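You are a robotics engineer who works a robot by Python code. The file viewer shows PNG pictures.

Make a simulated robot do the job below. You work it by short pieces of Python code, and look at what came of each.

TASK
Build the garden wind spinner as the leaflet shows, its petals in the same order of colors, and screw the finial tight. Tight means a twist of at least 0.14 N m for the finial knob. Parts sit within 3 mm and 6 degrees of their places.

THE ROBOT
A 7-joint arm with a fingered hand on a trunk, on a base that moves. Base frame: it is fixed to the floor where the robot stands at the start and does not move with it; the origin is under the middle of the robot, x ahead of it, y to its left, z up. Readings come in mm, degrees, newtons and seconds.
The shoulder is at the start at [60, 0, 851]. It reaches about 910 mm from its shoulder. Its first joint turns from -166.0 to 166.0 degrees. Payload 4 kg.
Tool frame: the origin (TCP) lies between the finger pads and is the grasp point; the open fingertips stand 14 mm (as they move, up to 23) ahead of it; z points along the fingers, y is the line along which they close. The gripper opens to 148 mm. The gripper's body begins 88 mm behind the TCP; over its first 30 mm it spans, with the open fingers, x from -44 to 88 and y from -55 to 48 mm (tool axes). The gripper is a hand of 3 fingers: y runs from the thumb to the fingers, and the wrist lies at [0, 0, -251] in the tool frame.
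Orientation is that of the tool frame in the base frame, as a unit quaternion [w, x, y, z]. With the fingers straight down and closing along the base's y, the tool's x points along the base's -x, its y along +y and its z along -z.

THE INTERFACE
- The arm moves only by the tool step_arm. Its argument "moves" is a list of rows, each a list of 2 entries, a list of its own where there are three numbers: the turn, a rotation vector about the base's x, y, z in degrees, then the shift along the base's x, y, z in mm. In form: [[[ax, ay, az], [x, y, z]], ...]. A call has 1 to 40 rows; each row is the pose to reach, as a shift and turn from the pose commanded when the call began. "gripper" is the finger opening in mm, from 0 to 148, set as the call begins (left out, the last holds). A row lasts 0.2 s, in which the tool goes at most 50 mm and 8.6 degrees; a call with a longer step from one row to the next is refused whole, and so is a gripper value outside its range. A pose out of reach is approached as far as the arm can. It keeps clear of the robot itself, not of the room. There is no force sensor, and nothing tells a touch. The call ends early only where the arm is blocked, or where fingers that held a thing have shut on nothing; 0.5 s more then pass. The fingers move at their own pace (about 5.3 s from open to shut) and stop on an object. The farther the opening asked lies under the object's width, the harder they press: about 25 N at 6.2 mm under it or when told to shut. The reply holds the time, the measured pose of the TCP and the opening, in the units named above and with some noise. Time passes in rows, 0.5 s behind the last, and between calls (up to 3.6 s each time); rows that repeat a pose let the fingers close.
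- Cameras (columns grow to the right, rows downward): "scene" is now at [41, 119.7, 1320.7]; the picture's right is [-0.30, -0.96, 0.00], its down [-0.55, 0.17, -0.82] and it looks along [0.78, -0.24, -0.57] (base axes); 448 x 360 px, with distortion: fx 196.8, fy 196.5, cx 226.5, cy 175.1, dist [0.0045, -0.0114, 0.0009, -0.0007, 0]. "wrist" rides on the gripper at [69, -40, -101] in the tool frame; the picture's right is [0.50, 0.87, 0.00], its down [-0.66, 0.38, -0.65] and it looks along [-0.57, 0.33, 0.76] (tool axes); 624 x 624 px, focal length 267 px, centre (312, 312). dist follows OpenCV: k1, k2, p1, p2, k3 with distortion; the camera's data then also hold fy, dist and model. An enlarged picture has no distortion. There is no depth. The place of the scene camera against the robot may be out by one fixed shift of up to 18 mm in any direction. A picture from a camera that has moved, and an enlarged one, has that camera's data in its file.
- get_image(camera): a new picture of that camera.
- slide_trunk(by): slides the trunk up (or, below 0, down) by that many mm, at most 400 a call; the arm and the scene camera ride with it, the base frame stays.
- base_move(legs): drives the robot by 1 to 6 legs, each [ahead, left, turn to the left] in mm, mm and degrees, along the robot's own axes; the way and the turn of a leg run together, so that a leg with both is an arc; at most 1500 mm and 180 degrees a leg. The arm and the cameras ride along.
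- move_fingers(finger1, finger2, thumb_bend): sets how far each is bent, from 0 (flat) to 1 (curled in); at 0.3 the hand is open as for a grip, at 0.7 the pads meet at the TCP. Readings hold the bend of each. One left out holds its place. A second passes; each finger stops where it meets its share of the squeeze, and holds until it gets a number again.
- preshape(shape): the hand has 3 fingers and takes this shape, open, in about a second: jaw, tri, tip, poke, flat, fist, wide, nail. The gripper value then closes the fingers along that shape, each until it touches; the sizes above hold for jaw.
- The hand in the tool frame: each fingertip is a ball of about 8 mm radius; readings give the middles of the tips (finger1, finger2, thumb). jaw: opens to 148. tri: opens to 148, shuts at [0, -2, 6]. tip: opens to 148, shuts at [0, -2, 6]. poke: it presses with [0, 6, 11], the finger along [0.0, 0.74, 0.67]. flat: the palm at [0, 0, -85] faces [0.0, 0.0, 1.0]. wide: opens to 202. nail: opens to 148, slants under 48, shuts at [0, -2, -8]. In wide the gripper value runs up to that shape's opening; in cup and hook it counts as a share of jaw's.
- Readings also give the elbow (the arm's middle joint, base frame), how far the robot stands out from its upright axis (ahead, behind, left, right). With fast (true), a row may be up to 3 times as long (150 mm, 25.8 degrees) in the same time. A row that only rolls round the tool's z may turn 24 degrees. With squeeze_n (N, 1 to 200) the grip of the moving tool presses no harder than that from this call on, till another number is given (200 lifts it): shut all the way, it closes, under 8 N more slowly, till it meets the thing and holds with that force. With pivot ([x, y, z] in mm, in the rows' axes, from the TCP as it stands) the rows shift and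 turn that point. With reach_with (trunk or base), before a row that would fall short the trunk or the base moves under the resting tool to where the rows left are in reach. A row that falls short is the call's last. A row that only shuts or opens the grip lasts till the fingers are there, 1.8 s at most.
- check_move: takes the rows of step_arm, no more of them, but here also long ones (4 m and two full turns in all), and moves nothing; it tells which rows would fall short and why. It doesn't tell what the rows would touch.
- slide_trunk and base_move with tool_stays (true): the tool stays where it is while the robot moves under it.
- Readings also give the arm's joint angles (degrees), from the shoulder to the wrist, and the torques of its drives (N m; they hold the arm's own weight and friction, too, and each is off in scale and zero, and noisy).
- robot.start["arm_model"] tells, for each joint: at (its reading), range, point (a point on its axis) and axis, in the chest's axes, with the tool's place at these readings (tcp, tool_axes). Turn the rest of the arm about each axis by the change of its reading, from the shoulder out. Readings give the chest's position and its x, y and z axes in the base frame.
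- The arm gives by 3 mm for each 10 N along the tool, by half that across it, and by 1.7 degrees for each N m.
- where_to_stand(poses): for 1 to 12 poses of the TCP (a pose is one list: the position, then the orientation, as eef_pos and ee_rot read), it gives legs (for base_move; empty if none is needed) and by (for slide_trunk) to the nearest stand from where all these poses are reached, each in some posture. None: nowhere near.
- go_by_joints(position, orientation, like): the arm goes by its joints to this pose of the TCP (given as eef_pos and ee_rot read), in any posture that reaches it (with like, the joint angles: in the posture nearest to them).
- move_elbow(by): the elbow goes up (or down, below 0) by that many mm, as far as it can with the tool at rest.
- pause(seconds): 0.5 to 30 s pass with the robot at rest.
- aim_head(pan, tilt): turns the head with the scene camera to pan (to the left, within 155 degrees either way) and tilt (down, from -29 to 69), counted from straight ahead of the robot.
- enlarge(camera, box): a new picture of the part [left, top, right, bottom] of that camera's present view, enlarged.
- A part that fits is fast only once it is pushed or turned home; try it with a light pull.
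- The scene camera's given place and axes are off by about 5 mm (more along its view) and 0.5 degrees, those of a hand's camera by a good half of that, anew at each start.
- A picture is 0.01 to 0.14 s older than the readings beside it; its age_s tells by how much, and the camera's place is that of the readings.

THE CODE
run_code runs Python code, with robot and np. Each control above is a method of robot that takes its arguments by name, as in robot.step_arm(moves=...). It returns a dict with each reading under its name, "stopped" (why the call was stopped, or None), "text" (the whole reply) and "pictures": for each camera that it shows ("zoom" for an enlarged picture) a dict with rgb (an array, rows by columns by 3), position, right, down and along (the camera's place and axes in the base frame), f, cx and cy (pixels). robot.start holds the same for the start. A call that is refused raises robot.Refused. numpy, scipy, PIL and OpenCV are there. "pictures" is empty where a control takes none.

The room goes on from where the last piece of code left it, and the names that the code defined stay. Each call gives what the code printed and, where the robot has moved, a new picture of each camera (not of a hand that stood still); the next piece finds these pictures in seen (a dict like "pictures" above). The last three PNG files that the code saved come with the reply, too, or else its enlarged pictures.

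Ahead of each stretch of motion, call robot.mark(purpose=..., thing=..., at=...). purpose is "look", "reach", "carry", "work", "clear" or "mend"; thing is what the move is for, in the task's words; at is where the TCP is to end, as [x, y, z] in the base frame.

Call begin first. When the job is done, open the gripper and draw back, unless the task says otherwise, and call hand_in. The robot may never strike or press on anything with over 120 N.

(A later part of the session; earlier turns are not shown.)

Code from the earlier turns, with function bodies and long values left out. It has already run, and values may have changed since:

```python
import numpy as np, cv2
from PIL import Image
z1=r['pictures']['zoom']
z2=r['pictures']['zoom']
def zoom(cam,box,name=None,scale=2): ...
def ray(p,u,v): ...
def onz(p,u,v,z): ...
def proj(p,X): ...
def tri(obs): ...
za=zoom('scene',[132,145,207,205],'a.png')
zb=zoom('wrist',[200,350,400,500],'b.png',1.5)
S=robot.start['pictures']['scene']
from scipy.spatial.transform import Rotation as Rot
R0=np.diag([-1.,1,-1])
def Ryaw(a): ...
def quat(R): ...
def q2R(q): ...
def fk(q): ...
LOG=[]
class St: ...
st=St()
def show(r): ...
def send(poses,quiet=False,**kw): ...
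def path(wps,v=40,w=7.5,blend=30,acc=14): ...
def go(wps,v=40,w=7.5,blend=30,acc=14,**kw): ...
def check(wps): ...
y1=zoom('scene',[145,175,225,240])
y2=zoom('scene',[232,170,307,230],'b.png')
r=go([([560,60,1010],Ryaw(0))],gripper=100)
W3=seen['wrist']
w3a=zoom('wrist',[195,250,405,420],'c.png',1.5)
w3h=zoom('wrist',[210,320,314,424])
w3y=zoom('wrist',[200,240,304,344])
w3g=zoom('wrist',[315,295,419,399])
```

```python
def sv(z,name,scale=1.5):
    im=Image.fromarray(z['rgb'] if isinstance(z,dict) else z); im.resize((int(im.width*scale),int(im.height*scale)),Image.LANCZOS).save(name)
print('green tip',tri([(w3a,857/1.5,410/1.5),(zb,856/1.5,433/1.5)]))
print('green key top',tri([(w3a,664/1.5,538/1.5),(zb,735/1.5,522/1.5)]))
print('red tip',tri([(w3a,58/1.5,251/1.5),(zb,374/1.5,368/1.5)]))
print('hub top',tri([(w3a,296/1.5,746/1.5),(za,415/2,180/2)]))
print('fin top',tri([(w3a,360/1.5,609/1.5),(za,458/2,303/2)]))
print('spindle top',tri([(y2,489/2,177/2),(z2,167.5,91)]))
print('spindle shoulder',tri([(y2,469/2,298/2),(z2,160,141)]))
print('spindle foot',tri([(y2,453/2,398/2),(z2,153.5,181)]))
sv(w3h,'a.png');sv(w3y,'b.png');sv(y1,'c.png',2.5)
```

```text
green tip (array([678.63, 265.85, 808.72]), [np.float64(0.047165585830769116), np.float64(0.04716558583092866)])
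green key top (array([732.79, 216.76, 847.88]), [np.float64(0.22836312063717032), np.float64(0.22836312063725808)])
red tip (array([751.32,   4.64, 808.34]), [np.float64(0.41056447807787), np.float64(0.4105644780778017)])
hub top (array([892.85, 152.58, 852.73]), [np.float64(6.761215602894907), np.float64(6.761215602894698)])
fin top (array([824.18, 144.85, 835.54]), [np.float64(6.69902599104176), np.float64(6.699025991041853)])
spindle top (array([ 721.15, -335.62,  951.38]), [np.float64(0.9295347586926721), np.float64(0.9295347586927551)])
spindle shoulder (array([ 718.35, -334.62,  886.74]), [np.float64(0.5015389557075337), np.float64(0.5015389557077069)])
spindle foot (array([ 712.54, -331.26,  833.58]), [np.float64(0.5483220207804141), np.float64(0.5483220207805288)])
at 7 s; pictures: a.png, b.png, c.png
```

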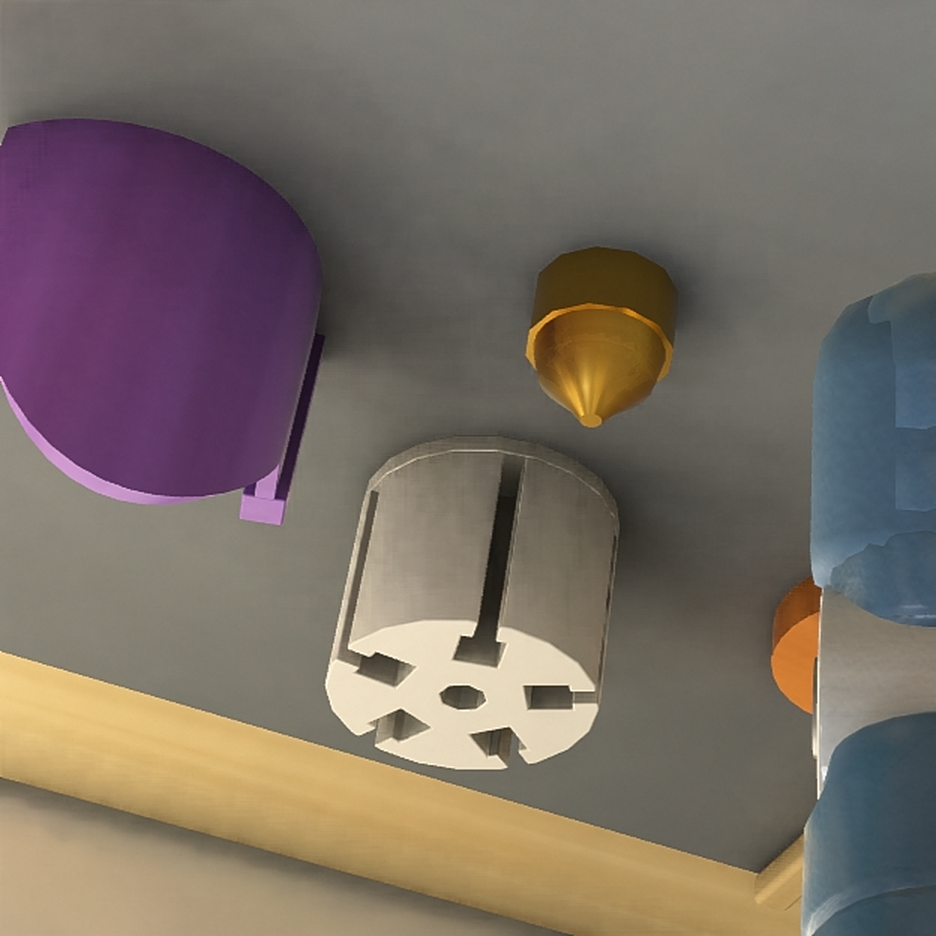

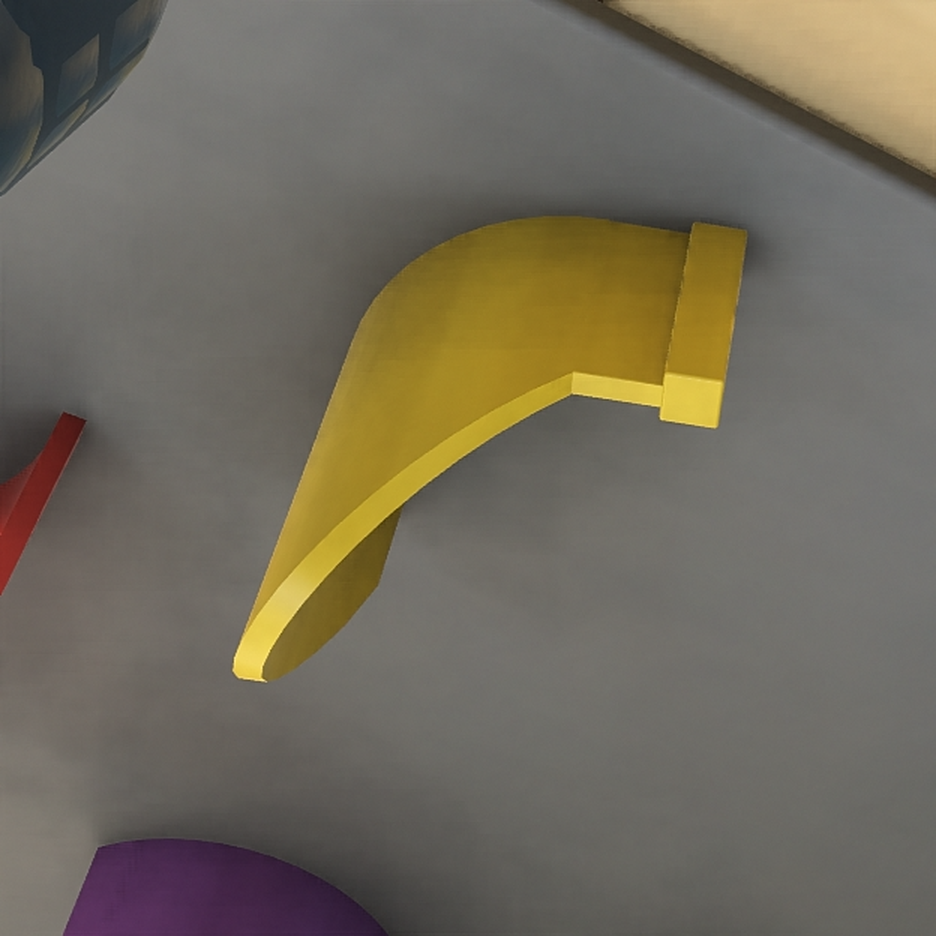

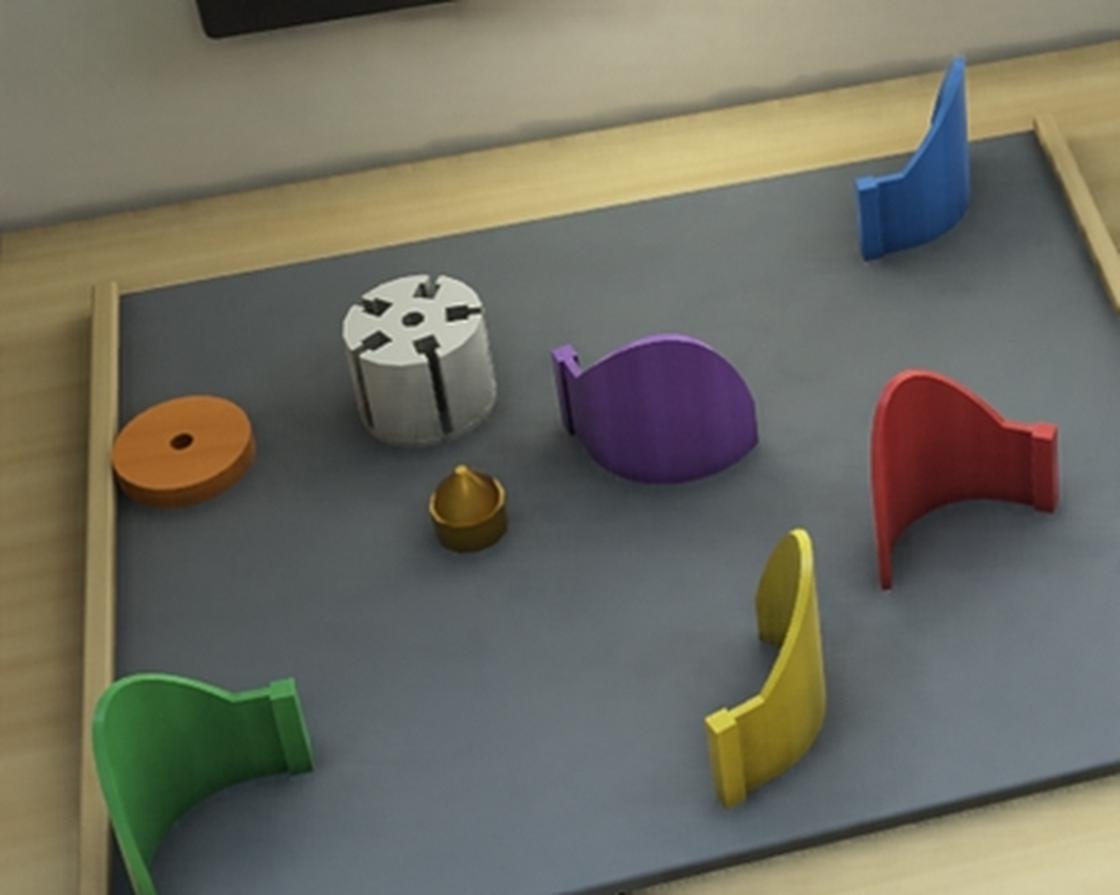

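```python
def rect(p,c,z,half=60,s=8,name=None,grid=10):
    """top view: picture right = -y, up = +x"""
    n=int(2*half*s)
    jj,ii=np.meshgrid(np.arange(n),np.arange(n))
    X=np.stack([c[0]+half-ii/s,c[1]+half-jj/s,np.full(ii.shape,float(z))],-1).reshape(-1,3)
    uv=proj(p,X).reshape(n,n,2).astype(np.float32)
    im=cv2.remap(p['rgb'],uv[...,0]-0.5,uv[...,1]-0.5,cv2.INTER_CUBIC)
    if grid:
        ov=im.copy()
        for x in np.arange(np.ceil((c[0]-half)/grid)*grid,c[0]+half,grid):
            i=int(round((c[0]+half-x)*s)); cv2.line(ov,(0,i),(n,i),(0,255,255),1); cv2.putText(im,'%g'%x,(2,i-2),0,0.45,(255,255,255),1);cv2.putText(ov,'%g'%x,(2,i-2),0,0.45,(255,255,255),1)
        for y in np.arange(np.ceil((c[1]-half)/grid)*grid,c[1]+half,grid):
            j=int(round((c[1]+half-y)*s)); cv2.line(ov,(j,0),(j,n),(0,255,255),1); cv2.putText(im,'%g'%y,(j+2,12),0,0.45,(255,255,255),1);cv2.putText(ov,'%g'%y,(j+2,12),0,0.45,(255,255,255),1)
        im=cv2.addWeighted(im,0.75,ov,0.25,0)
    if name: Image.fromarray(im).save(name)
    return im
for n,pts,z in [('keytop',[(665,374),(724,380),(718,428),(660,420),(574,373),(573,393),(663,386),(661,406)],848.5),('bot',[(693,223),(747,230),(690,233),(600,219),(560,216),(500,222),(450,240),(410,265),(375,298),(380,585)],808.5)]:
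    for u,v in pts: print(n,u,v,onz(w3y,u/1.5,v/1.5,z))
rect(w3a,[705,60],808.5,name='a.png'); rect(w3g,[715,245],808.5,name='b.png'); rect(w3h,[895,162],851.5,half=35,s=12,name='c.png')
```

```text
keytop 665 374 [670.74  73.4  848.5 ]
keytop 724 380 [667.71  80.59 848.5 ]
keytop 718 428 [675.17  83.27 848.5 ]
keytop 660 420 [677.87  75.93 848.5 ]
keytop 574 373 [676.61  62.88 848.5 ]
keytop 573 393 [679.64  64.04 848.5 ]
keytop 663 386 [672.63  73.97 848.5 ]
keytop 661 406 [675.71  75.09 848.5 ]
bot 693 223 [671.62  73.57 808.5 ]
bot 747 230 [668.76  80.89 808.5 ]
bot 690 233 [673.36  73.9  808.5 ]
bot 600 219 [677.76  61.58 808.5 ]
bot 560 216 [680.19  56.35 808.5 ]
bot 500 222 [685.47  49.19 808.5 ]
bot 450 240 [691.93  44.   808.5 ]
bot 410 265 [698.87  40.45 808.5 ]
bot 375 298 [706.87  37.98 808.5 ]
bot 380 585 [759.    58.02 808.5 ]
at 7 s; pictures: a.png, b.png, c.png
```

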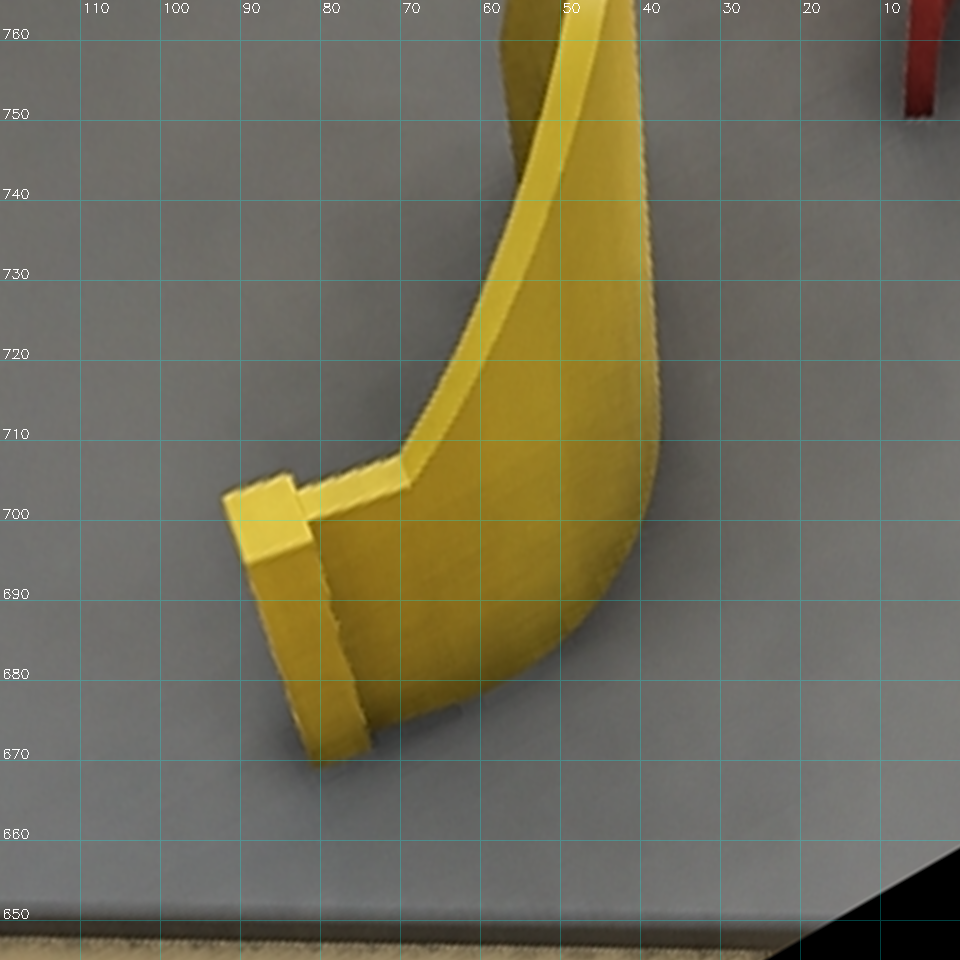

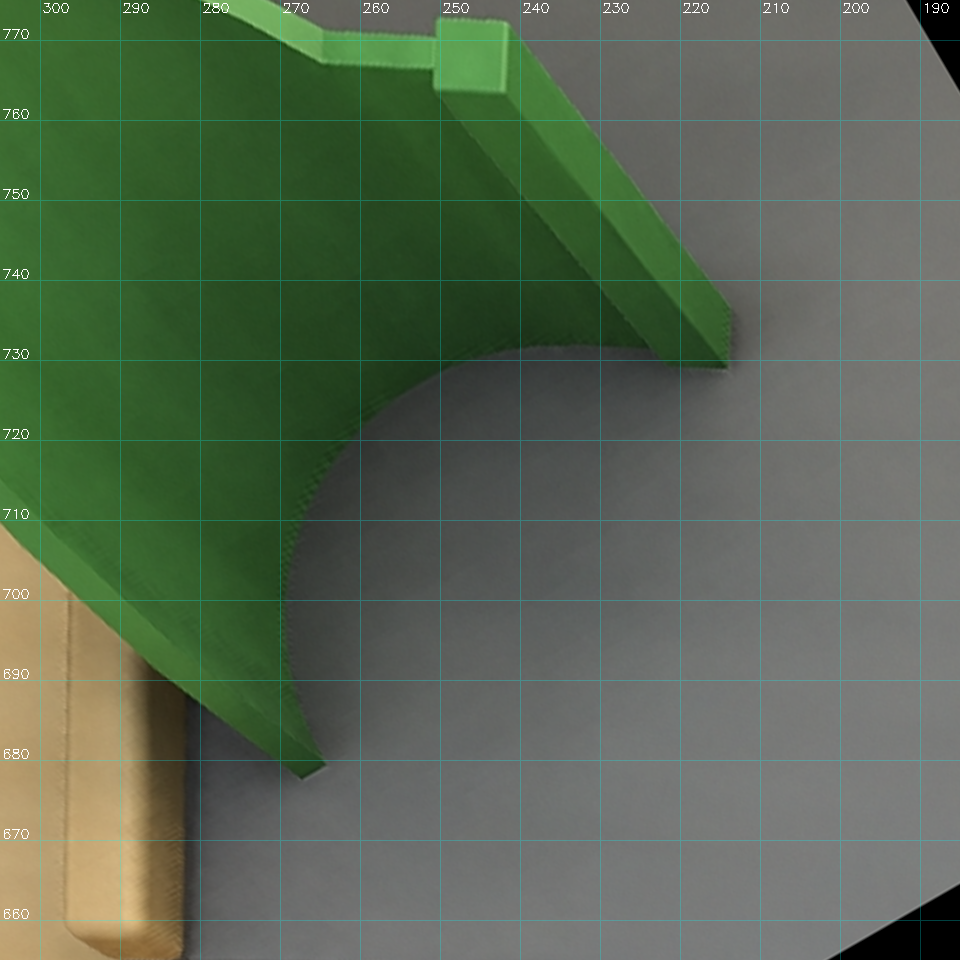

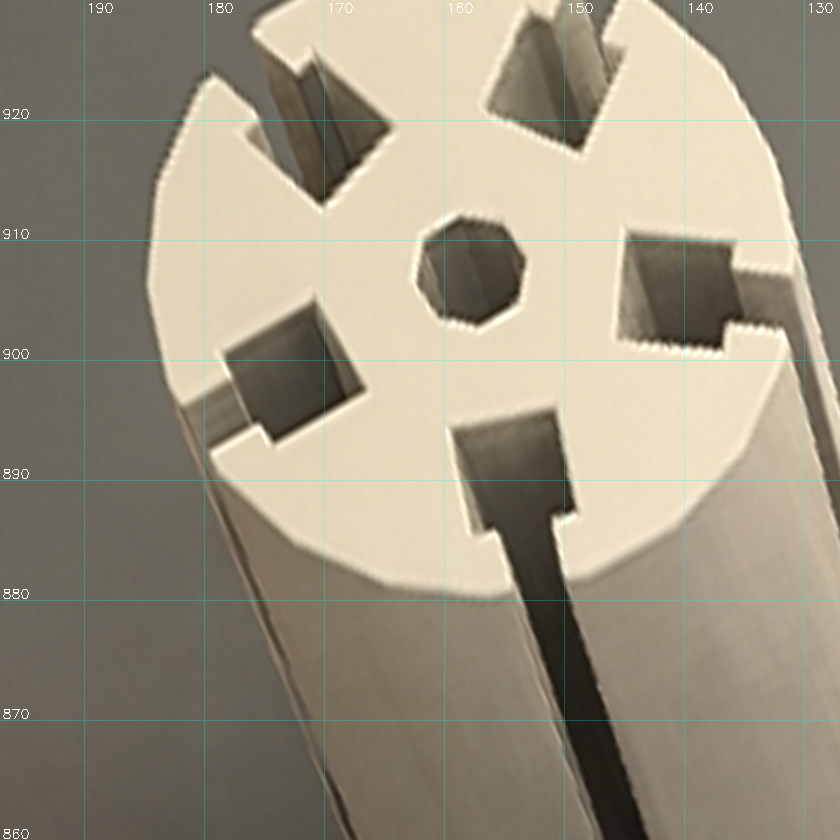

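```python
from scipy.optimize import least_squares
K3=[(np.array([907.5,157.7,851.5]),[(za,415/2,180/2),(y1,413/2.5,319/2.5)]),
    (np.array([732.8,217.5,848.3]),[(za,265/2,464/2),(y1,283/2.5,686/2.5)]),
    (np.array([672.9,78.3,848.5]),[(za,710/2,493/2),(y1,721/2.5,718/2.5)]),
    (np.array([750.7,5,808.5]),[(za,882/2,417/2),(y1,886/2.5,588/2.5)])]
def sfix(p,x):
    Rr=Rot.from_rotvec(x[3:6],degrees=True).as_matrix(); A=np.stack([p['right'],p['down'],p['along']],1)@Rr
    q=dict(p); q['position']=np.array(p['position'])+x[:3]; q['right'],q['down'],q['along']=A.T; return q
def res(x):
    o=[]
    for X,obs in K3:
        for p,u,v in obs: o+=list(proj(sfix(p,x),X)[0]-[u,v])
    return np.r_[o,x[:3]/15,x[3:]/0.5]
so=least_squares(res,np.zeros(6)); SX=so.x; print(SX,so.fun)
y1f=sfix(y1,SX); z1f=sfix(z1,SX)
print('spindle top',tri([(sfix(y2,SX),489/2,177/2),(sfix(z2,SX),167.5,91)]))
print('spindle sh',tri([(sfix(y2,SX),469/2,298/2),(sfix(z2,SX),160,141)]))
for n,u,v,z in [('blue key',867,183,848.5),('blue neck',903,173,848.5),('purple key',564,352,848.5),('purple neck',579,373,848.5),('red key',1045,431,848.5),('red neck',1004,423,848.5),('disc',182,441,818.5),('fin',461,470,836)]:
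    print(n,onz(y1f,u/2.5,v/2.5,z))
print('blue top',tri([(y1f,959/2.5,60/2.5),(zb,48/1.5,628/1.5)]))
print('blue key',onz(zb,162/1.5,567/1.5,848.5))
print('bench edge',onz(W3,468,290,803),onz(W3,200,90,803),onz(W3,108,27,803))
rect(y1f,[930,-50],808.5,half=70,s=6,name='a.png'); sv(robot.start['pictures']['wrist'],'b.png')
W0=robot.start['pictures']['wrist']
for z in [100,200,300]: print(z,onz(W0,318,55,z),onz(W0,335,110,z),onz(W0,368,158,z))
```

```text
[ 5.92 11.52  1.17  0.5   0.21  0.26] [-0.17 -0.18 -0.12 -0.57  0.28  0.55 -0.11 -0.5  -0.5  -0.64  0.03  0.33
  0.14  0.72  0.49  0.16  0.39  0.77  0.08  0.99  0.42  0.51]
spindle top (array([ 731.95, -330.59,  956.88]), [np.float64(0.4568076396992415), np.float64(0.45680763969909643)])
spindle sh (array([ 730.13, -329.92,  891.57]), [np.float64(0.02630525638349921), np.float64(0.026305256383527844)])
blue key [940.48 -33.33 848.5 ]
blue neck [942.52 -49.44 848.5 ]
purple key [872.55 103.36 848.5 ]
purple neck [858.65  99.49 848.5 ]
red key [773.02 -63.4  848.5 ]
red neck [781.9  -49.82 848.5 ]
disc [900.62 251.83 818.5 ]
fin [832.28 149.01 836.  ]
blue top (array([971.8 , -82.97, 880.51]), [np.float64(0.27567576019783474), np.float64(0.27567576019778456)])
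blue key [942.53 -34.92 848.5 ]
bench edge [575.92 329.57 803.  ] [546.38 -61.32 803.  ] [ 544.21 -135.19  803.  ]
100 [ 138.81 -238.93  100.  ] [ 219.75 -128.18  100.  ] [274.46  44.8  100.  ]
200 [ 144.28 -237.6   200.  ] [ 217.55 -137.34  200.  ] [267.08  19.26 200.  ]
300 [ 149.74 -236.27  300.  ] [ 215.35 -146.5   300.  ] [259.69  -6.27 300.  ]
at 7 s; pictures: a.png, b.png
```

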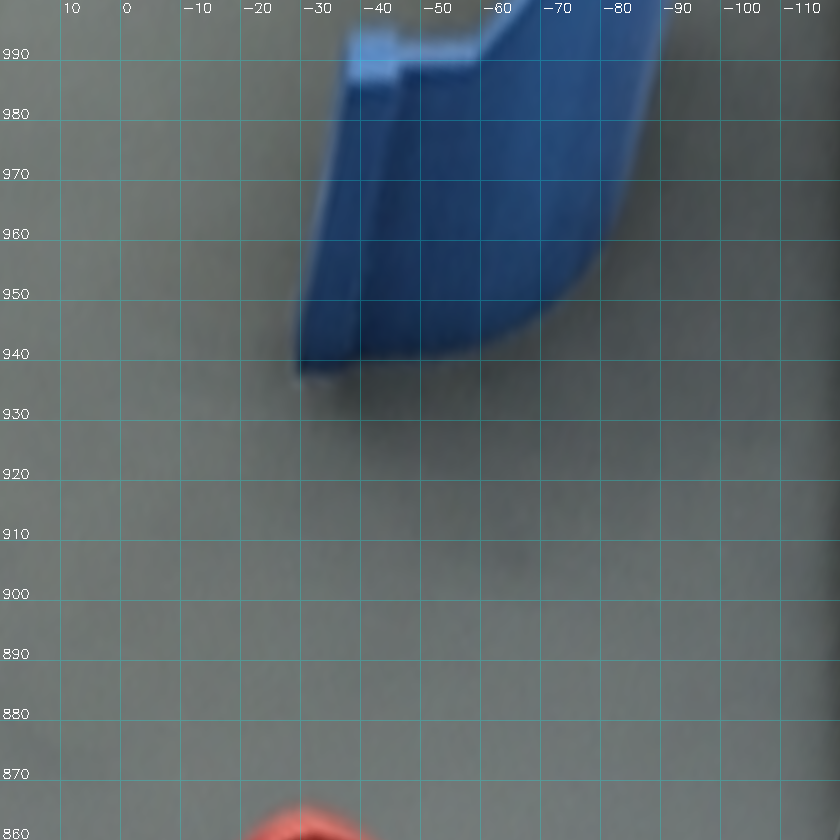

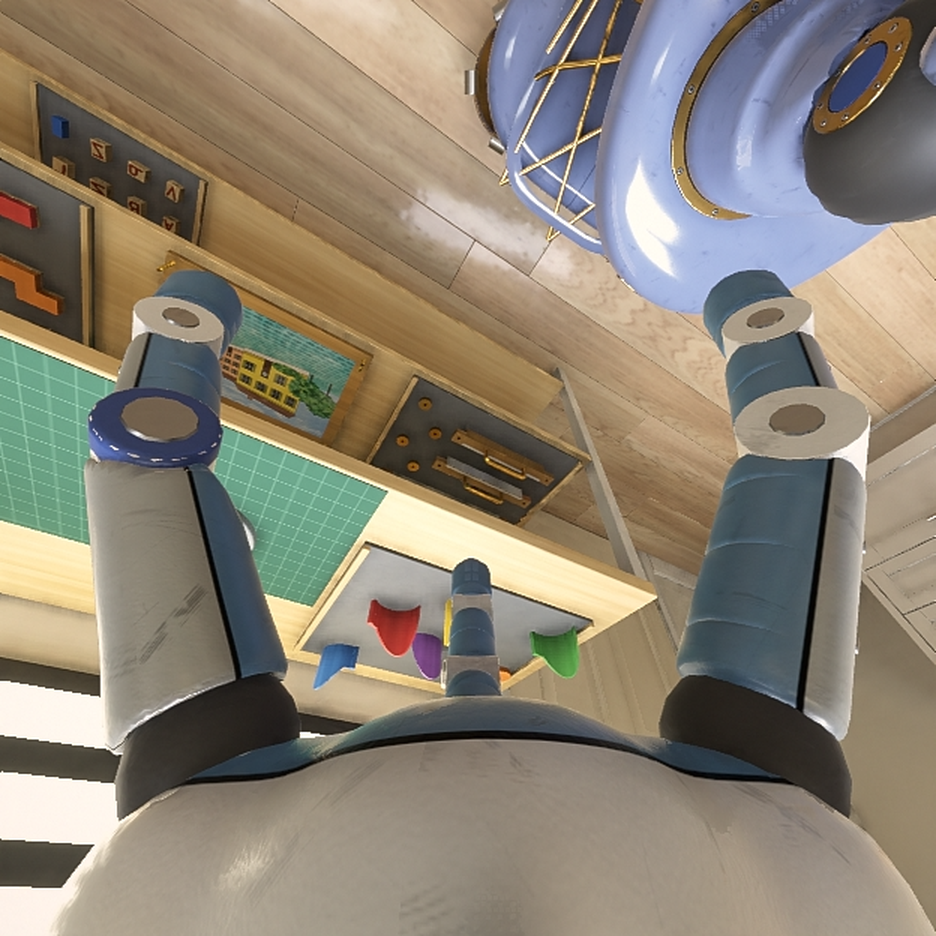

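```python
for u,v in [(655,597),(386,490),(0,338),(0,345),(250,432)]: print('top',onz(W0,u/1.5,v/1.5,803))
Sf=sfix(S,SX)
print(onz(Sf,360/3,707/3,803),onz(Sf,1070/3,549/3,803),onz(Sf,503/3,982/3,0))
X,e=tri([(W0,555/1.5,372/1.5),(Sf,500/3,950/3)]);print('low shelf corner',X,e)
for u,v in [(555,372),(300,205),(50,45)]: print(onz(W0,u/1.5,v/1.5,X[2]))
X,e=tri([(W0,590/1.5,457/1.5),(Sf,458/3,850/3)]);print('mid shelf corner',X,e)
for u,v in [(590,457),(300,300),(0,140)]: print(onz(W0,u/1.5,v/1.5,X[2]))
for x in [820,840,850,860,870,880,900]:
    print(x,robot.where_to_stand(poses=[[x,0,840]+quat(Ryaw(0))])['text'].replace('\n',' '))
```

```text
top [547.89 324.96 803.  ]
top [ 541.43 -141.96  803.  ]
top [ 538.   -519.71  803.  ]
top [ 546.3  -520.79  803.  ]
top [ 533.78 -302.56  803.  ]
[543.5 334.1 803. ] [ 535.63 -623.5   803.  ] [550.55 317.95   0.  ]
low shelf corner [589.58 315.     4.04] [np.float64(13.60055288929506), np.float64(13.600552889295058)]
[575.83 308.96   4.04]
[ 532.   -502.3     4.04]
[  511.11 -1003.21     4.04]
mid shelf corner [561.14 305.35 448.21] [np.float64(2.448575777821772), np.float64(2.4485757778216426)]
[558.42 304.09 448.21]
[ 540.38 -359.39  448.21]
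[ 532.38 -770.63  448.21]
820 legs: [[225.0, 0.0, 0.0]] by: 0.0
840 legs: [[225.0, 0.0, 0.0]] by: 0.0
850 legs: [[225.0, 0.0, 0.0]] by: 0.0
860 legs: [[225.0, 0.0, 0.0]] by: 0.0
870 legs: [[225.0, 0.0, 0.0]] by: 0.0
880 legs: [[225.0, 0.0, 0.0]] by: 0.0
900 legs: [[225.0, 0.0, 0.0]] by: 0.0
at 7 s; pictures: scene, wrist
```

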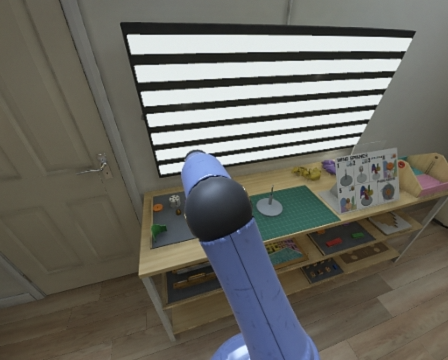

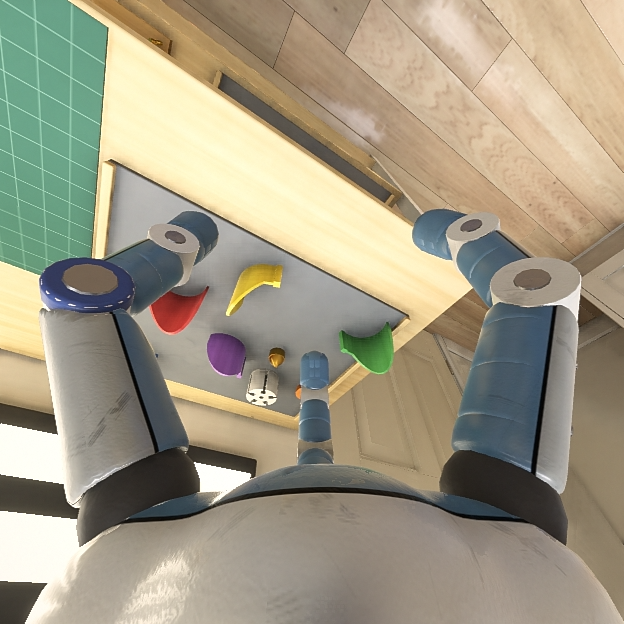

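```python
robot.mark(purpose='reach',thing='hub',at=[800,80,1010])
r=robot.base_move(legs=[[240,20,0]]); show(r); print(r['ee_rot'])
r2=robot.aim_head(pan=-28,tilt=50); show(r2); print(r2['ee_rot'])
def toolR_from_cam(p):
    A=np.stack([p['right'],p['down'],p['along']],1); return A@CAMR.T
a=np.array([-0.5663,0.3259,0.7571]); 
CAMR=R0.T@np.stack([W0['right'],W0['down'],W0['along']],1)
print(CAMR.round(4).tolist())
print((R0.T@np.stack([W3['right'],W3['down'],W3['along']],1)).round(4).tolist())
print(R0.T@(W0['position']-np.array(robot.start['eef_pos'])), R0.T@(W3['position']-np.array(LOG[-1][2]['eef_pos'])))
w=robot.get_image(camera='wrist')['pictures']['wrist']
print(w['position'],Rot.from_matrix(toolR_from_cam(w)@R0.T).as_rotvec(degrees=True))
```

```text
t 9.8 stopped None pos [801.1, 78.2, 1011.4] rot [-0.11  0.   -0.  ] open 101.0 
  q [-27.4, 32.0, -29.7, 86.2, 16.7, 66.3, -95.3] tau [0.41, -15.01, -1.98, -7.75, 0.08, 0.03, -0.09] 
  tips [[49.9, 28.7, 6.1], [-49.9, 29.1, 5.8], [-0.1, -58.4, 6.3]] base [241.3, 17.4, -0.3] chest [240.5, 19.8, 1092.1] cmd [ 560.   60. 1010.]
[0.0, 0.001, 1.0, 0.0]
t 11.0 stopped None pos [800.7, 78.3, 1011.6] rot [-0.11  0.   -0.  ] open 101.0 
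  q [-27.4, 32.0, -29.7, 86.2, 16.7, 66.3, -95.3] tau [0.24, -15.47, -2.22, -7.59, 0.05, 0.07, -0.05] 
  tips [[49.9, 28.7, 6.1], [-49.9, 29.1, 5.8], [-0.1, -58.4, 6.3]] base [241.0, 17.4, -0.3] chest [240.1, 19.9, 1092.1] cmd [ 560.   60. 1010.]
[0.0, 0.001, 1.0, 0.0]
[[0.4993, -0.6558, -0.5663], [0.8665, 0.3782, 0.3259], [0.0005, -0.6533, 0.7571]]
[[0.4992, -0.6566, -0.5655], [0.8665, 0.3776, 0.3266], [-0.0008, -0.653, 0.7573]]
[  69.   -38.5 -102.5] [  68.2  -37.9 -102.6]
[ 731.8   40.2 1112.3] [ 0.03 -0.1  -0.01]
at 11 s; pictures: scene, wrist
```

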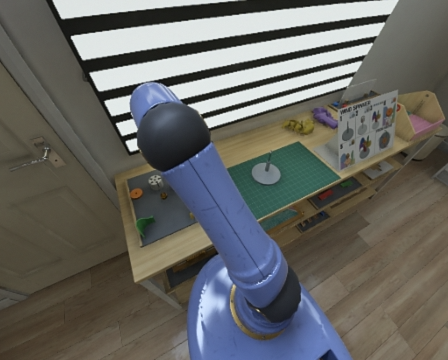

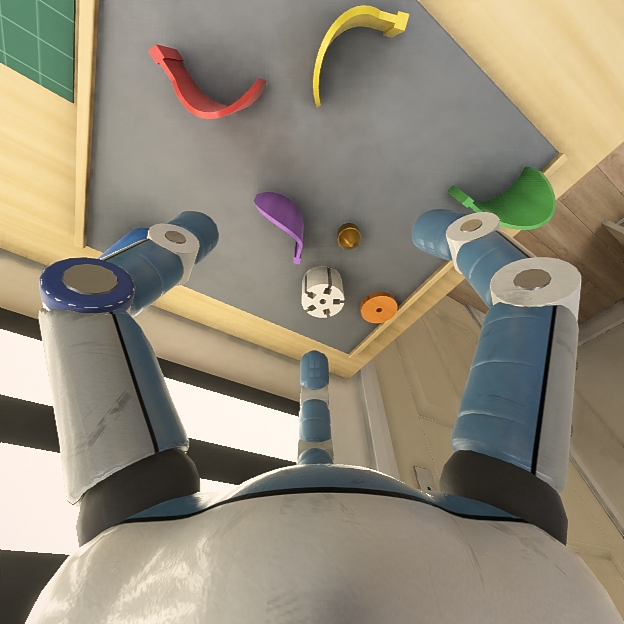

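```python
st.p=np.array([800.9,78.2,1010.]); st.R=Ryaw(-0.1)
W4=seen['wrist']; S4=seen['scene']
def zc_(u,v,s=104,cam='wrist'):
    l=int(round(min(max(u-s/2,0),624-s))); t=int(round(min(max(v-s/2,0),624-s)))
    z=zoom(cam,[l,t,l+s,t+s]); z['cmd']=(st.p.copy(),st.R.copy()); return z
w4h=zc_(348,293);w4p=zc_(305,228,116);w4r=zc_(208,82,130);w4y=zc_(360,55,110);w4g=zc_(502,198,120)
s4s=zoom('scene',[228,135,303,195])
print([ (k,v) for k,v in w4h.items() if k not in('rgb','cmd')], W4['position'])
sv(w4h,'a.png');sv(w4p,'b.png');sv(np.hstack([w4r['rgb'],w4y['rgb']]),'c.png',1.2)
```

```text
[('position', array([ 731.8,   40.2, 1112.3])), ('right', array([-0.5 ,  0.87, -0.  ])), ('down', array([0.65, 0.38, 0.65])), ('along', array([ 0.57,  0.33, -0.76])), ('f', 1603.0), ('cx', 96.0), ('cy', 426.0), ('age_s', 0.038)] [ 731.8   40.2 1112.3]
at 11 s; pictures: a.png, b.png, c.png
```

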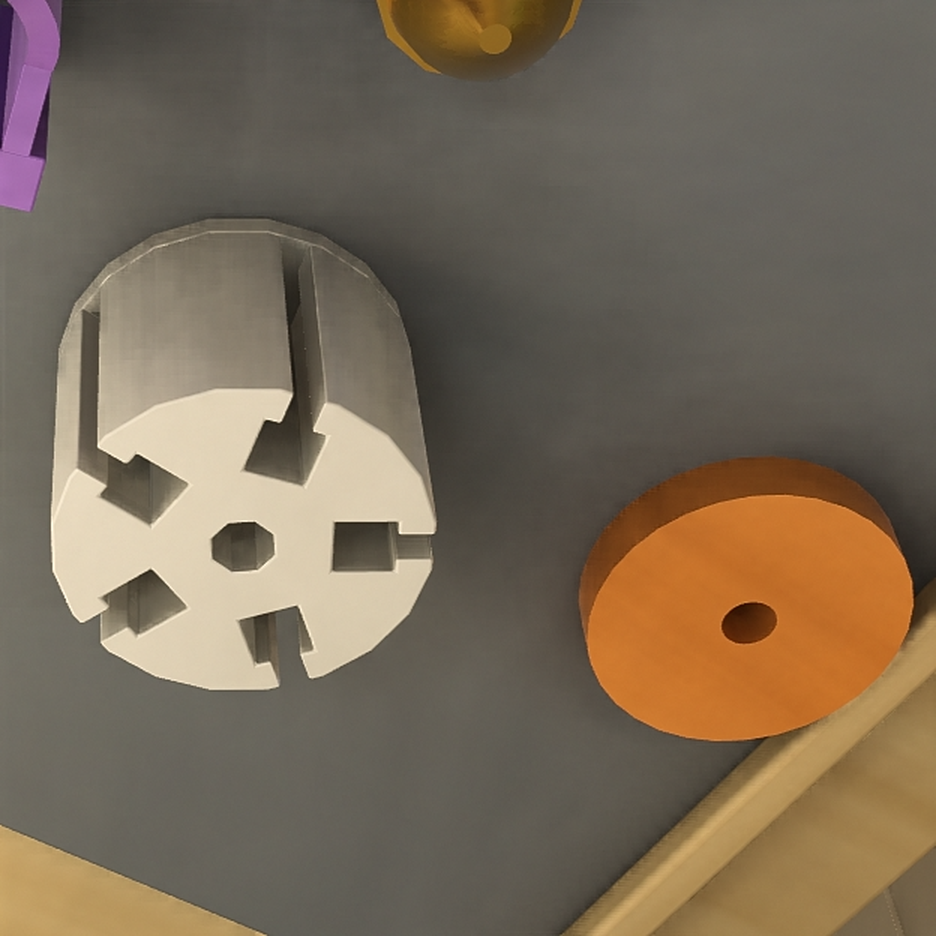

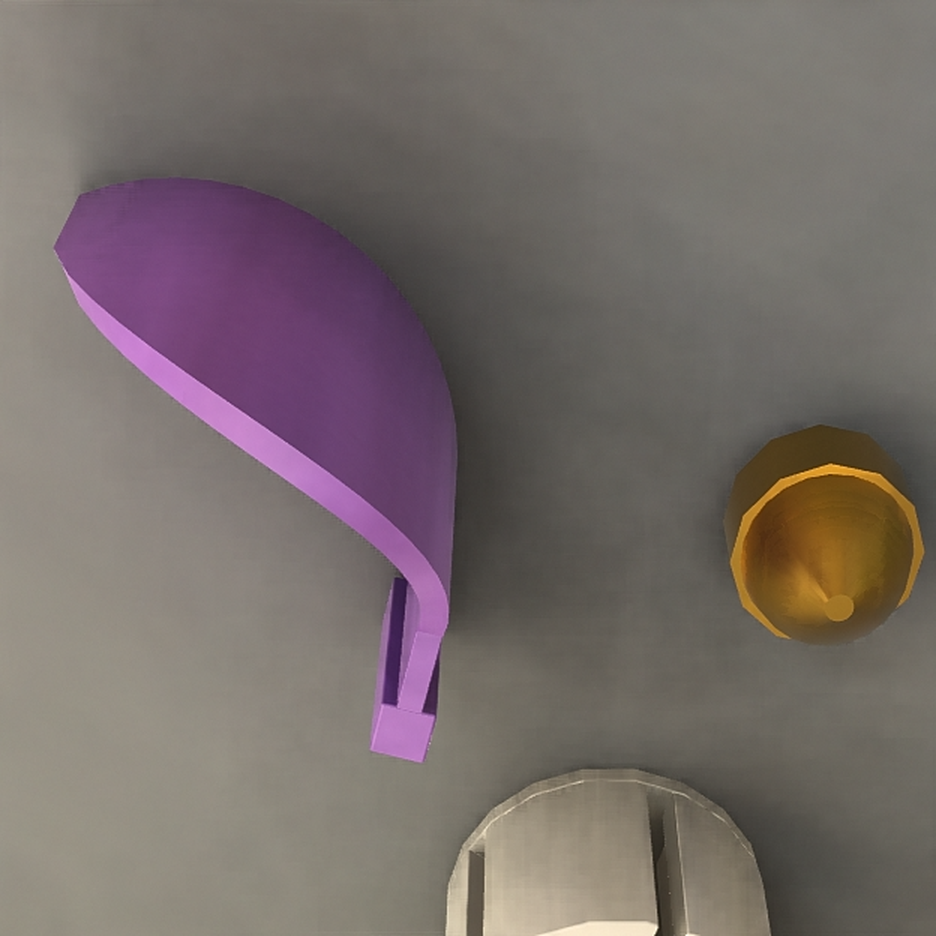

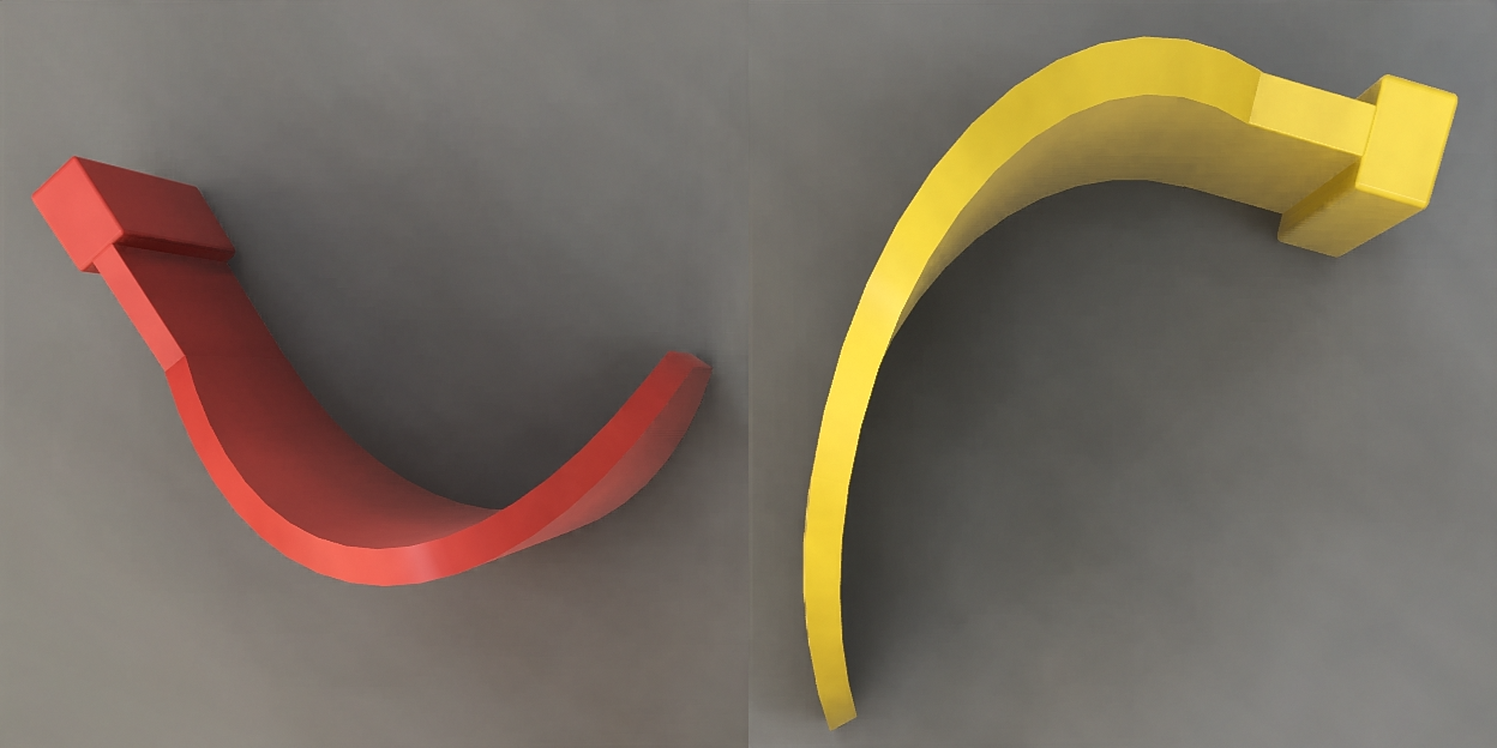

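```python
from scipy.ndimage import map_coordinates, gaussian_filter
def prep(p):
    if 'g' not in p: p['g']=np.stack([gaussian_filter(p['rgb'][...,c].astype(float),0.9) for c in range(3)],-1)
    return p['g']
def samp(segs,step=0.8,trim=0.5):
    idx=[];ts=[]
    for i,(A,B) in enumerate(segs):
        L=np.linalg.norm(B-A); tr=min(trim/L,0.35); n=max(int(L/step),1)
        for t in (np.linspace(tr,1-tr,n) if n>1 else [0.5]): idx.append(i);ts.append(t)
    return np.array(idx),np.array(ts)
def pts_of(segs,idx,ts):
    segs=np.asarray(segs); return segs[idx,0]+ts[:,None]*(segs[idx,1]-segs[idx,0])
def find_edges(p,segs,rad,step=0.8,thr=3.0,mask=None):
    segs=np.asarray(segs); idx,ts=samp(segs,step); X=pts_of(segs,idx,ts)
    uv=proj(p,X); d=proj(p,segs[idx,1])-proj(p,segs[idx,0]); d/=np.linalg.norm(d,axis=1)[:,None]+1e-9
    n=np.stack([-d[:,1],d[:,0]],1); ss=np.arange(-rad-1,rad+1.01,0.25)
    Q=uv[:,None,:]+ss[None,:,None]*n[:,None,:]; g=prep(p)
    V=np.stack([map_coordinates(g[...,c],[Q[...,1]-0.5,Q[...,0]-0.5],order=1,mode='nearest') for c in range(3)],-1)
    G=np.linalg.norm(V[:,8:]-V[:,:-8],axis=-1)/2; s2=ss[4:-4]
    k=np.argmax(G*np.exp(-0.5*(s2/(rad*0.9))**2),1); ar=np.arange(len(k))
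    for _ in range(3):
        kk=np.clip(k[:,None]+np.array([-1,0,1]),0,len(s2)-1); k=kk[ar,np.argmax(G[ar[:,None],kk],1)]
    E=uv+s2[k][:,None]*n; H,Wd=g.shape[:2]
    ok=(G[ar,k]>thr)&(k>0)&(k<len(s2)-1)&(E[:,0]>3)&(E[:,1]>3)&(E[:,0]<Wd-3)&(E[:,1]<H-3)
    if mask is not None: ok&=mask(p,E,X)
    return idx[ok],ts[ok],E[ok],n[ok]
def efit(models,x0,prior=None,rads=(10,6,3,2),step=0.8,thr=3.0,verbose=True,mask=None,fs=0.6):
    """models: list of (picture, fn(x)->segments)"""
    x=np.array(x0,float)
    for rad in rads:
        D=[find_edges(p,f(x),rad,step,thr,mask) for p,f in models]
        def rs(x):
            o=[((proj(p,pts_of(f(x),i,t))-E)*n).sum(1) for (p,f),(i,t,E,n) in zip(models,D) if len(i)]
            o=np.concatenate(o); c=max(fs,rad/4); o=np.sign(o)*c*np.sqrt(np.log1p((o/c)**2))
            return np.r_[o,prior(x)] if prior else o
        so=least_squares(rs,x,x_scale=1.0,diff_step=None); x=so.x
    if verbose:
        sd=np.sqrt(np.diag(np.linalg.pinv(so.jac.T@so.jac)))*max(np.std(so.fun),0.3)*2
        print('fit',x,'n',[len(d[0]) for d in D],'rms %.2f'%np.std(so.fun),'sd',sd)
    st.D=D
    return x
def overlay(p,segs,name=None,scale=1.5,col=(0,255,0),im=None,D=None):
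    if im is None: im=cv2.resize(p['rgb'],None,fx=scale,fy=scale,interpolation=cv2.INTER_CUBIC)
    for A,B in segs:
        a,b=proj(p,np.array([A,B]))*scale-0.5
        if np.abs(np.r_[a,b]).max()<1e5: cv2.line(im,tuple(int(t) for t in a*16),tuple(int(t) for t in b*16),col,1,cv2.LINE_AA,4)
    if D is not None:
        for e in D[2]: cv2.circle(im,tuple(int(t) for t in (e*scale-0.5)*16),16,(255,0,0),-1,cv2.LINE_AA,4)
    if name: Image.fromarray(im).save(name)
    return im
def Rz(a): return Rot.from_euler('z',a,degrees=True).as_matrix()
def poseR(x): return (Rot.from_rotvec([x[4],x[5],0],degrees=True).as_matrix() if len(x)>4 else np.eye(3))@Rz(x[3])
def place(segs,x): return np.asarray(segs)@poseR(x).T+np.array(x[:3])
def hub_local(r0=13,r1=22,w=9,nw=4.4,R=27):
    s=[]
    for k in range(5):
        P=np.array([[R-1,nw/2,0],[r1,nw/2,0],[r1,w/2,0],[r0,w/2,0],[r0,-w/2,0],[r1,-w/2,0],[r1,-nw/2,0],[R-1,-nw/2,0]])@Rz(72*k).T
        s+=[(P[i],P[i+1]) for i in range(7)]
    return np.array(s)
def circ(r,z=0,n=36,a0=0,a1=360):
    a=np.radians(np.linspace(a0,a1,n+1)); P=np.stack([r*np.cos(a),r*np.sin(a),np.full(n+1,float(z))],1); return np.stack([P[:-1],P[1:]],1)
print(tri([(w4h,243/1.5,547/1.5),(w3h,462/1.5,697/1.5)]))
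print('fin tip',tri([(w4p,839/1.5,608/1.5),(w3h,591/1.5,421/1.5)]))
hf=lambda x: place(hub_local(*x[4:8]),x[:4])
xh=efit([(w4h,hf),(w3h,hf)],[907.5,157.7,851.5,191,13,22,9,4.4])
overlay(w4h,hf(xh),'a.png',D=st.D[0])
rect(w4h,xh[:2],xh[2],half=30,s=15,name='b.png')
```

```text
(array([905.54, 156.44, 852.53]), [np.float64(0.6261500000345099), np.float64(0.6261500000344535)])
fin tip (array([830.65, 147.93, 838.2 ]), [np.float64(0.8365860472792636), np.float64(0.8365860472792094)])
fit [905.14 155.55 852.97 192.13  12.44  21.3    8.87   4.34] n [235, 101] rms 0.38 sd [0.06 0.04 0.07 0.05 0.03 0.05 0.04 0.06]
at 11 s; pictures: a.png, b.png
```

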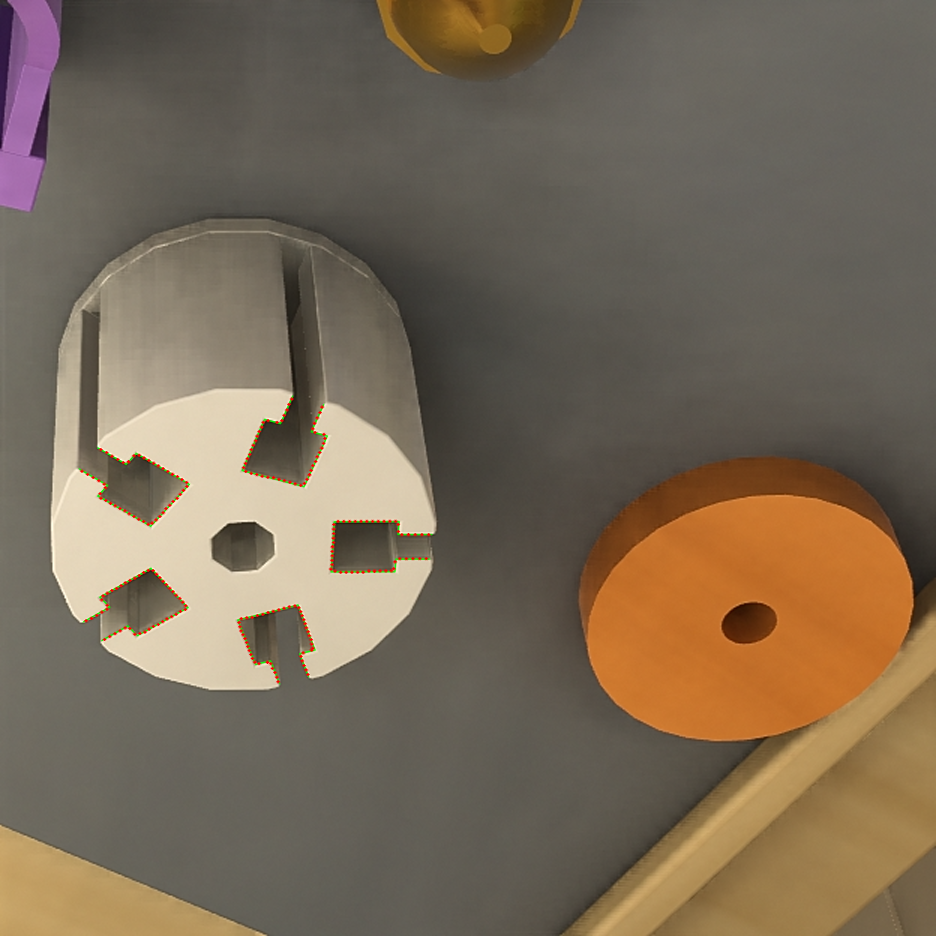

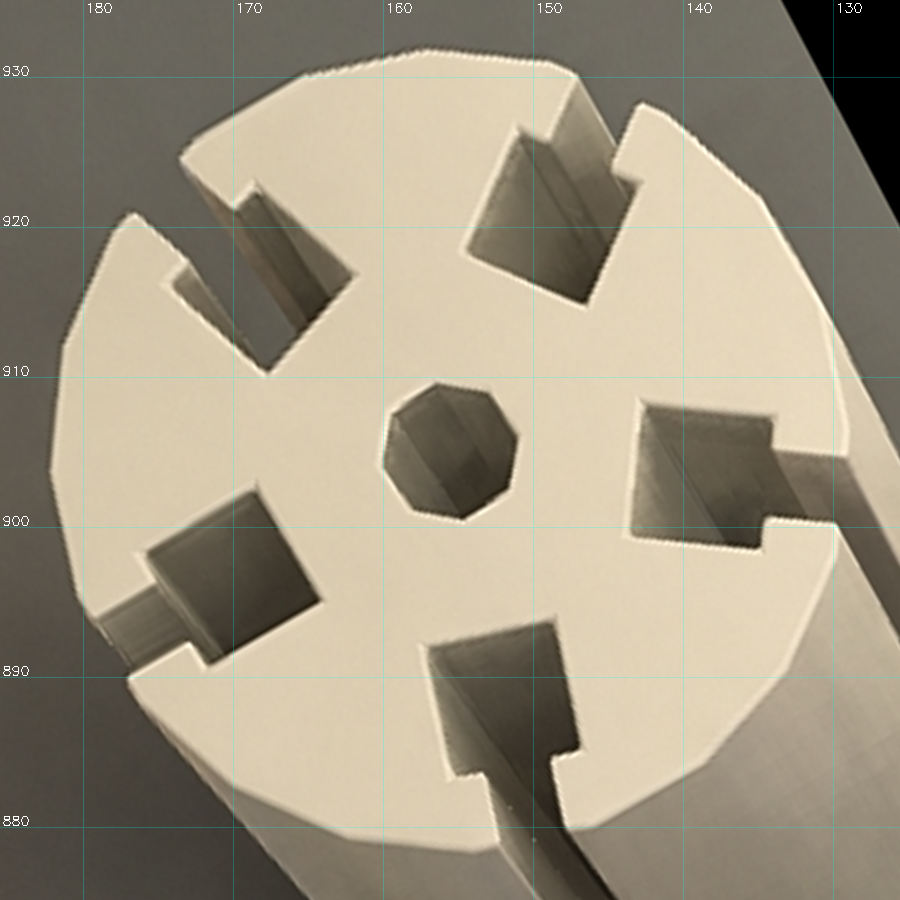

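```python
def key_top(k=8,t=3.4,nl=15.5,z=0):
    h=k/2
    P=np.array([[nl,t/2,z],[h,t/2,z],[h,h,z],[-h,h,z],[-h,-h,z],[h,-h,z],[h,-t/2,z],[nl,-t/2,z]])
    return np.stack([P[:-1],P[1:]],1)
def arc(R,off,a0,a1,z,nl=16,n=20):
    a=np.radians(np.linspace(a0,a1,n+1)); zz=z(np.degrees(a)) if callable(z) else np.full(n+1,float(z))
    P=np.stack([nl+(R+off)*np.sin(a),R-(R+off)*np.cos(a),zz],1); return np.stack([P[:-1],P[1:]],1)
def init_pet(p,k,n,z=849.5):
    a=onz(p,*k,z); b=onz(p,*n,z); return [a[0],a[1],z,np.degrees(np.arctan2(*(b-a)[[1,0]]))], np.linalg.norm(b-a)
PET={}
for nme,p,k,n,tip in [('yellow',w4y,(1406/1.2-624,142/1.2),(1256/1.2-624,98/1.2),None),('red',w4r,(79/1.2,213/1.2),(175/1.2,362/1.2),None),('purple',w4p,(403/1.5,733/1.5),(428/1.5,633/1.5),None)]:
    x0,L=init_pet(p,k,n); print(nme,x0,L)
    x=efit([(p,lambda x:place(key_top(x[3],x[4]),[x[0],x[1],849.5,x[2]]))],[x0[0],x0[1],x0[3],8,3.4],rads=(5,3,2))
    PET[nme]=np.array([x[0],x[1],849.5,x[2]])
def loc(x,X): return (np.array(X)-x[:3])@poseR(x)
for u,v in [(82,193),(130,181),(180,177),(250,188),(320,220),(390,278),(440,355)]: print('pur',loc(PET['purple'],onz(w4p,u/1.5,v/1.5,809.5)))
for u,v in [(1200,190),(1130,179),(1060,190),(1000,219),(950,261)]: print('yel',loc(PET['yellow'],onz(w4y,u/1.2-624,v/1.2,809.5)))
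for u,v in [(275,343),(330,414),(390,468),(450,498),(495,509)]: print('red',loc(PET['red'],onz(w4r,u/1.2,v/1.2,809.5)))
sv(w4g,'a.png'); sv(s4s,'b.png',2.5)
```

```text
yellow [np.float64(675.7784858275649), np.float64(76.84768852685542), 849.5, np.float64(-70.88850237568955)] 15.50589779988577
fit [675.77  76.94 -70.85   7.76   3.45] n [59] rms 0.23 sd [0.01 0.02 0.08 0.02 0.02]
red [np.float64(774.4813760144539), np.float64(-62.50536734051752), 849.5, np.float64(57.14811849717633)] 15.563410609806622
fit [774.76 -62.65  57.88   7.68   3.48] n [59] rms 0.11 sd [0.02 0.02 0.14 0.03 0.04]
purple [np.float64(872.0692501428589), np.float64(101.33398209367923), 849.5, np.float64(-164.48250331867803)] 15.670255320157485
fit [ 872.18  101.24 -165.77    7.61    3.61] n [58] rms 0.31 sd [0.05 0.03 0.22 0.06 0.06]
pur [ 45.49  57.01 -40.  ]
pur [ 48.77  51.04 -40.  ]
pur [ 51.09  44.68 -40.  ]
pur [ 52.25  35.4  -40.  ]
pur [ 50.74  25.48 -40.  ]
pur [ 45.81  14.57 -40.  ]
pur [ 37.35   5.32 -40.  ]
yel [ 13.71   1.7  -40.  ]
yel [ 21.85   2.37 -40.  ]
yel [ 29.47   4.7  -40.  ]
yel [ 35.63   8.23 -40.  ]
yel [ 40.48  12.61 -40.  ]
red [ 13.5    0.95 -40.  ]
red [ 23.39   2.41 -40.  ]
red [ 32.53   6.04 -40.  ]
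red [ 39.69  11.77 -40.  ]
red [ 44.03  17.07 -40.  ]
at 11 s; pictures: a.png, b.png
```

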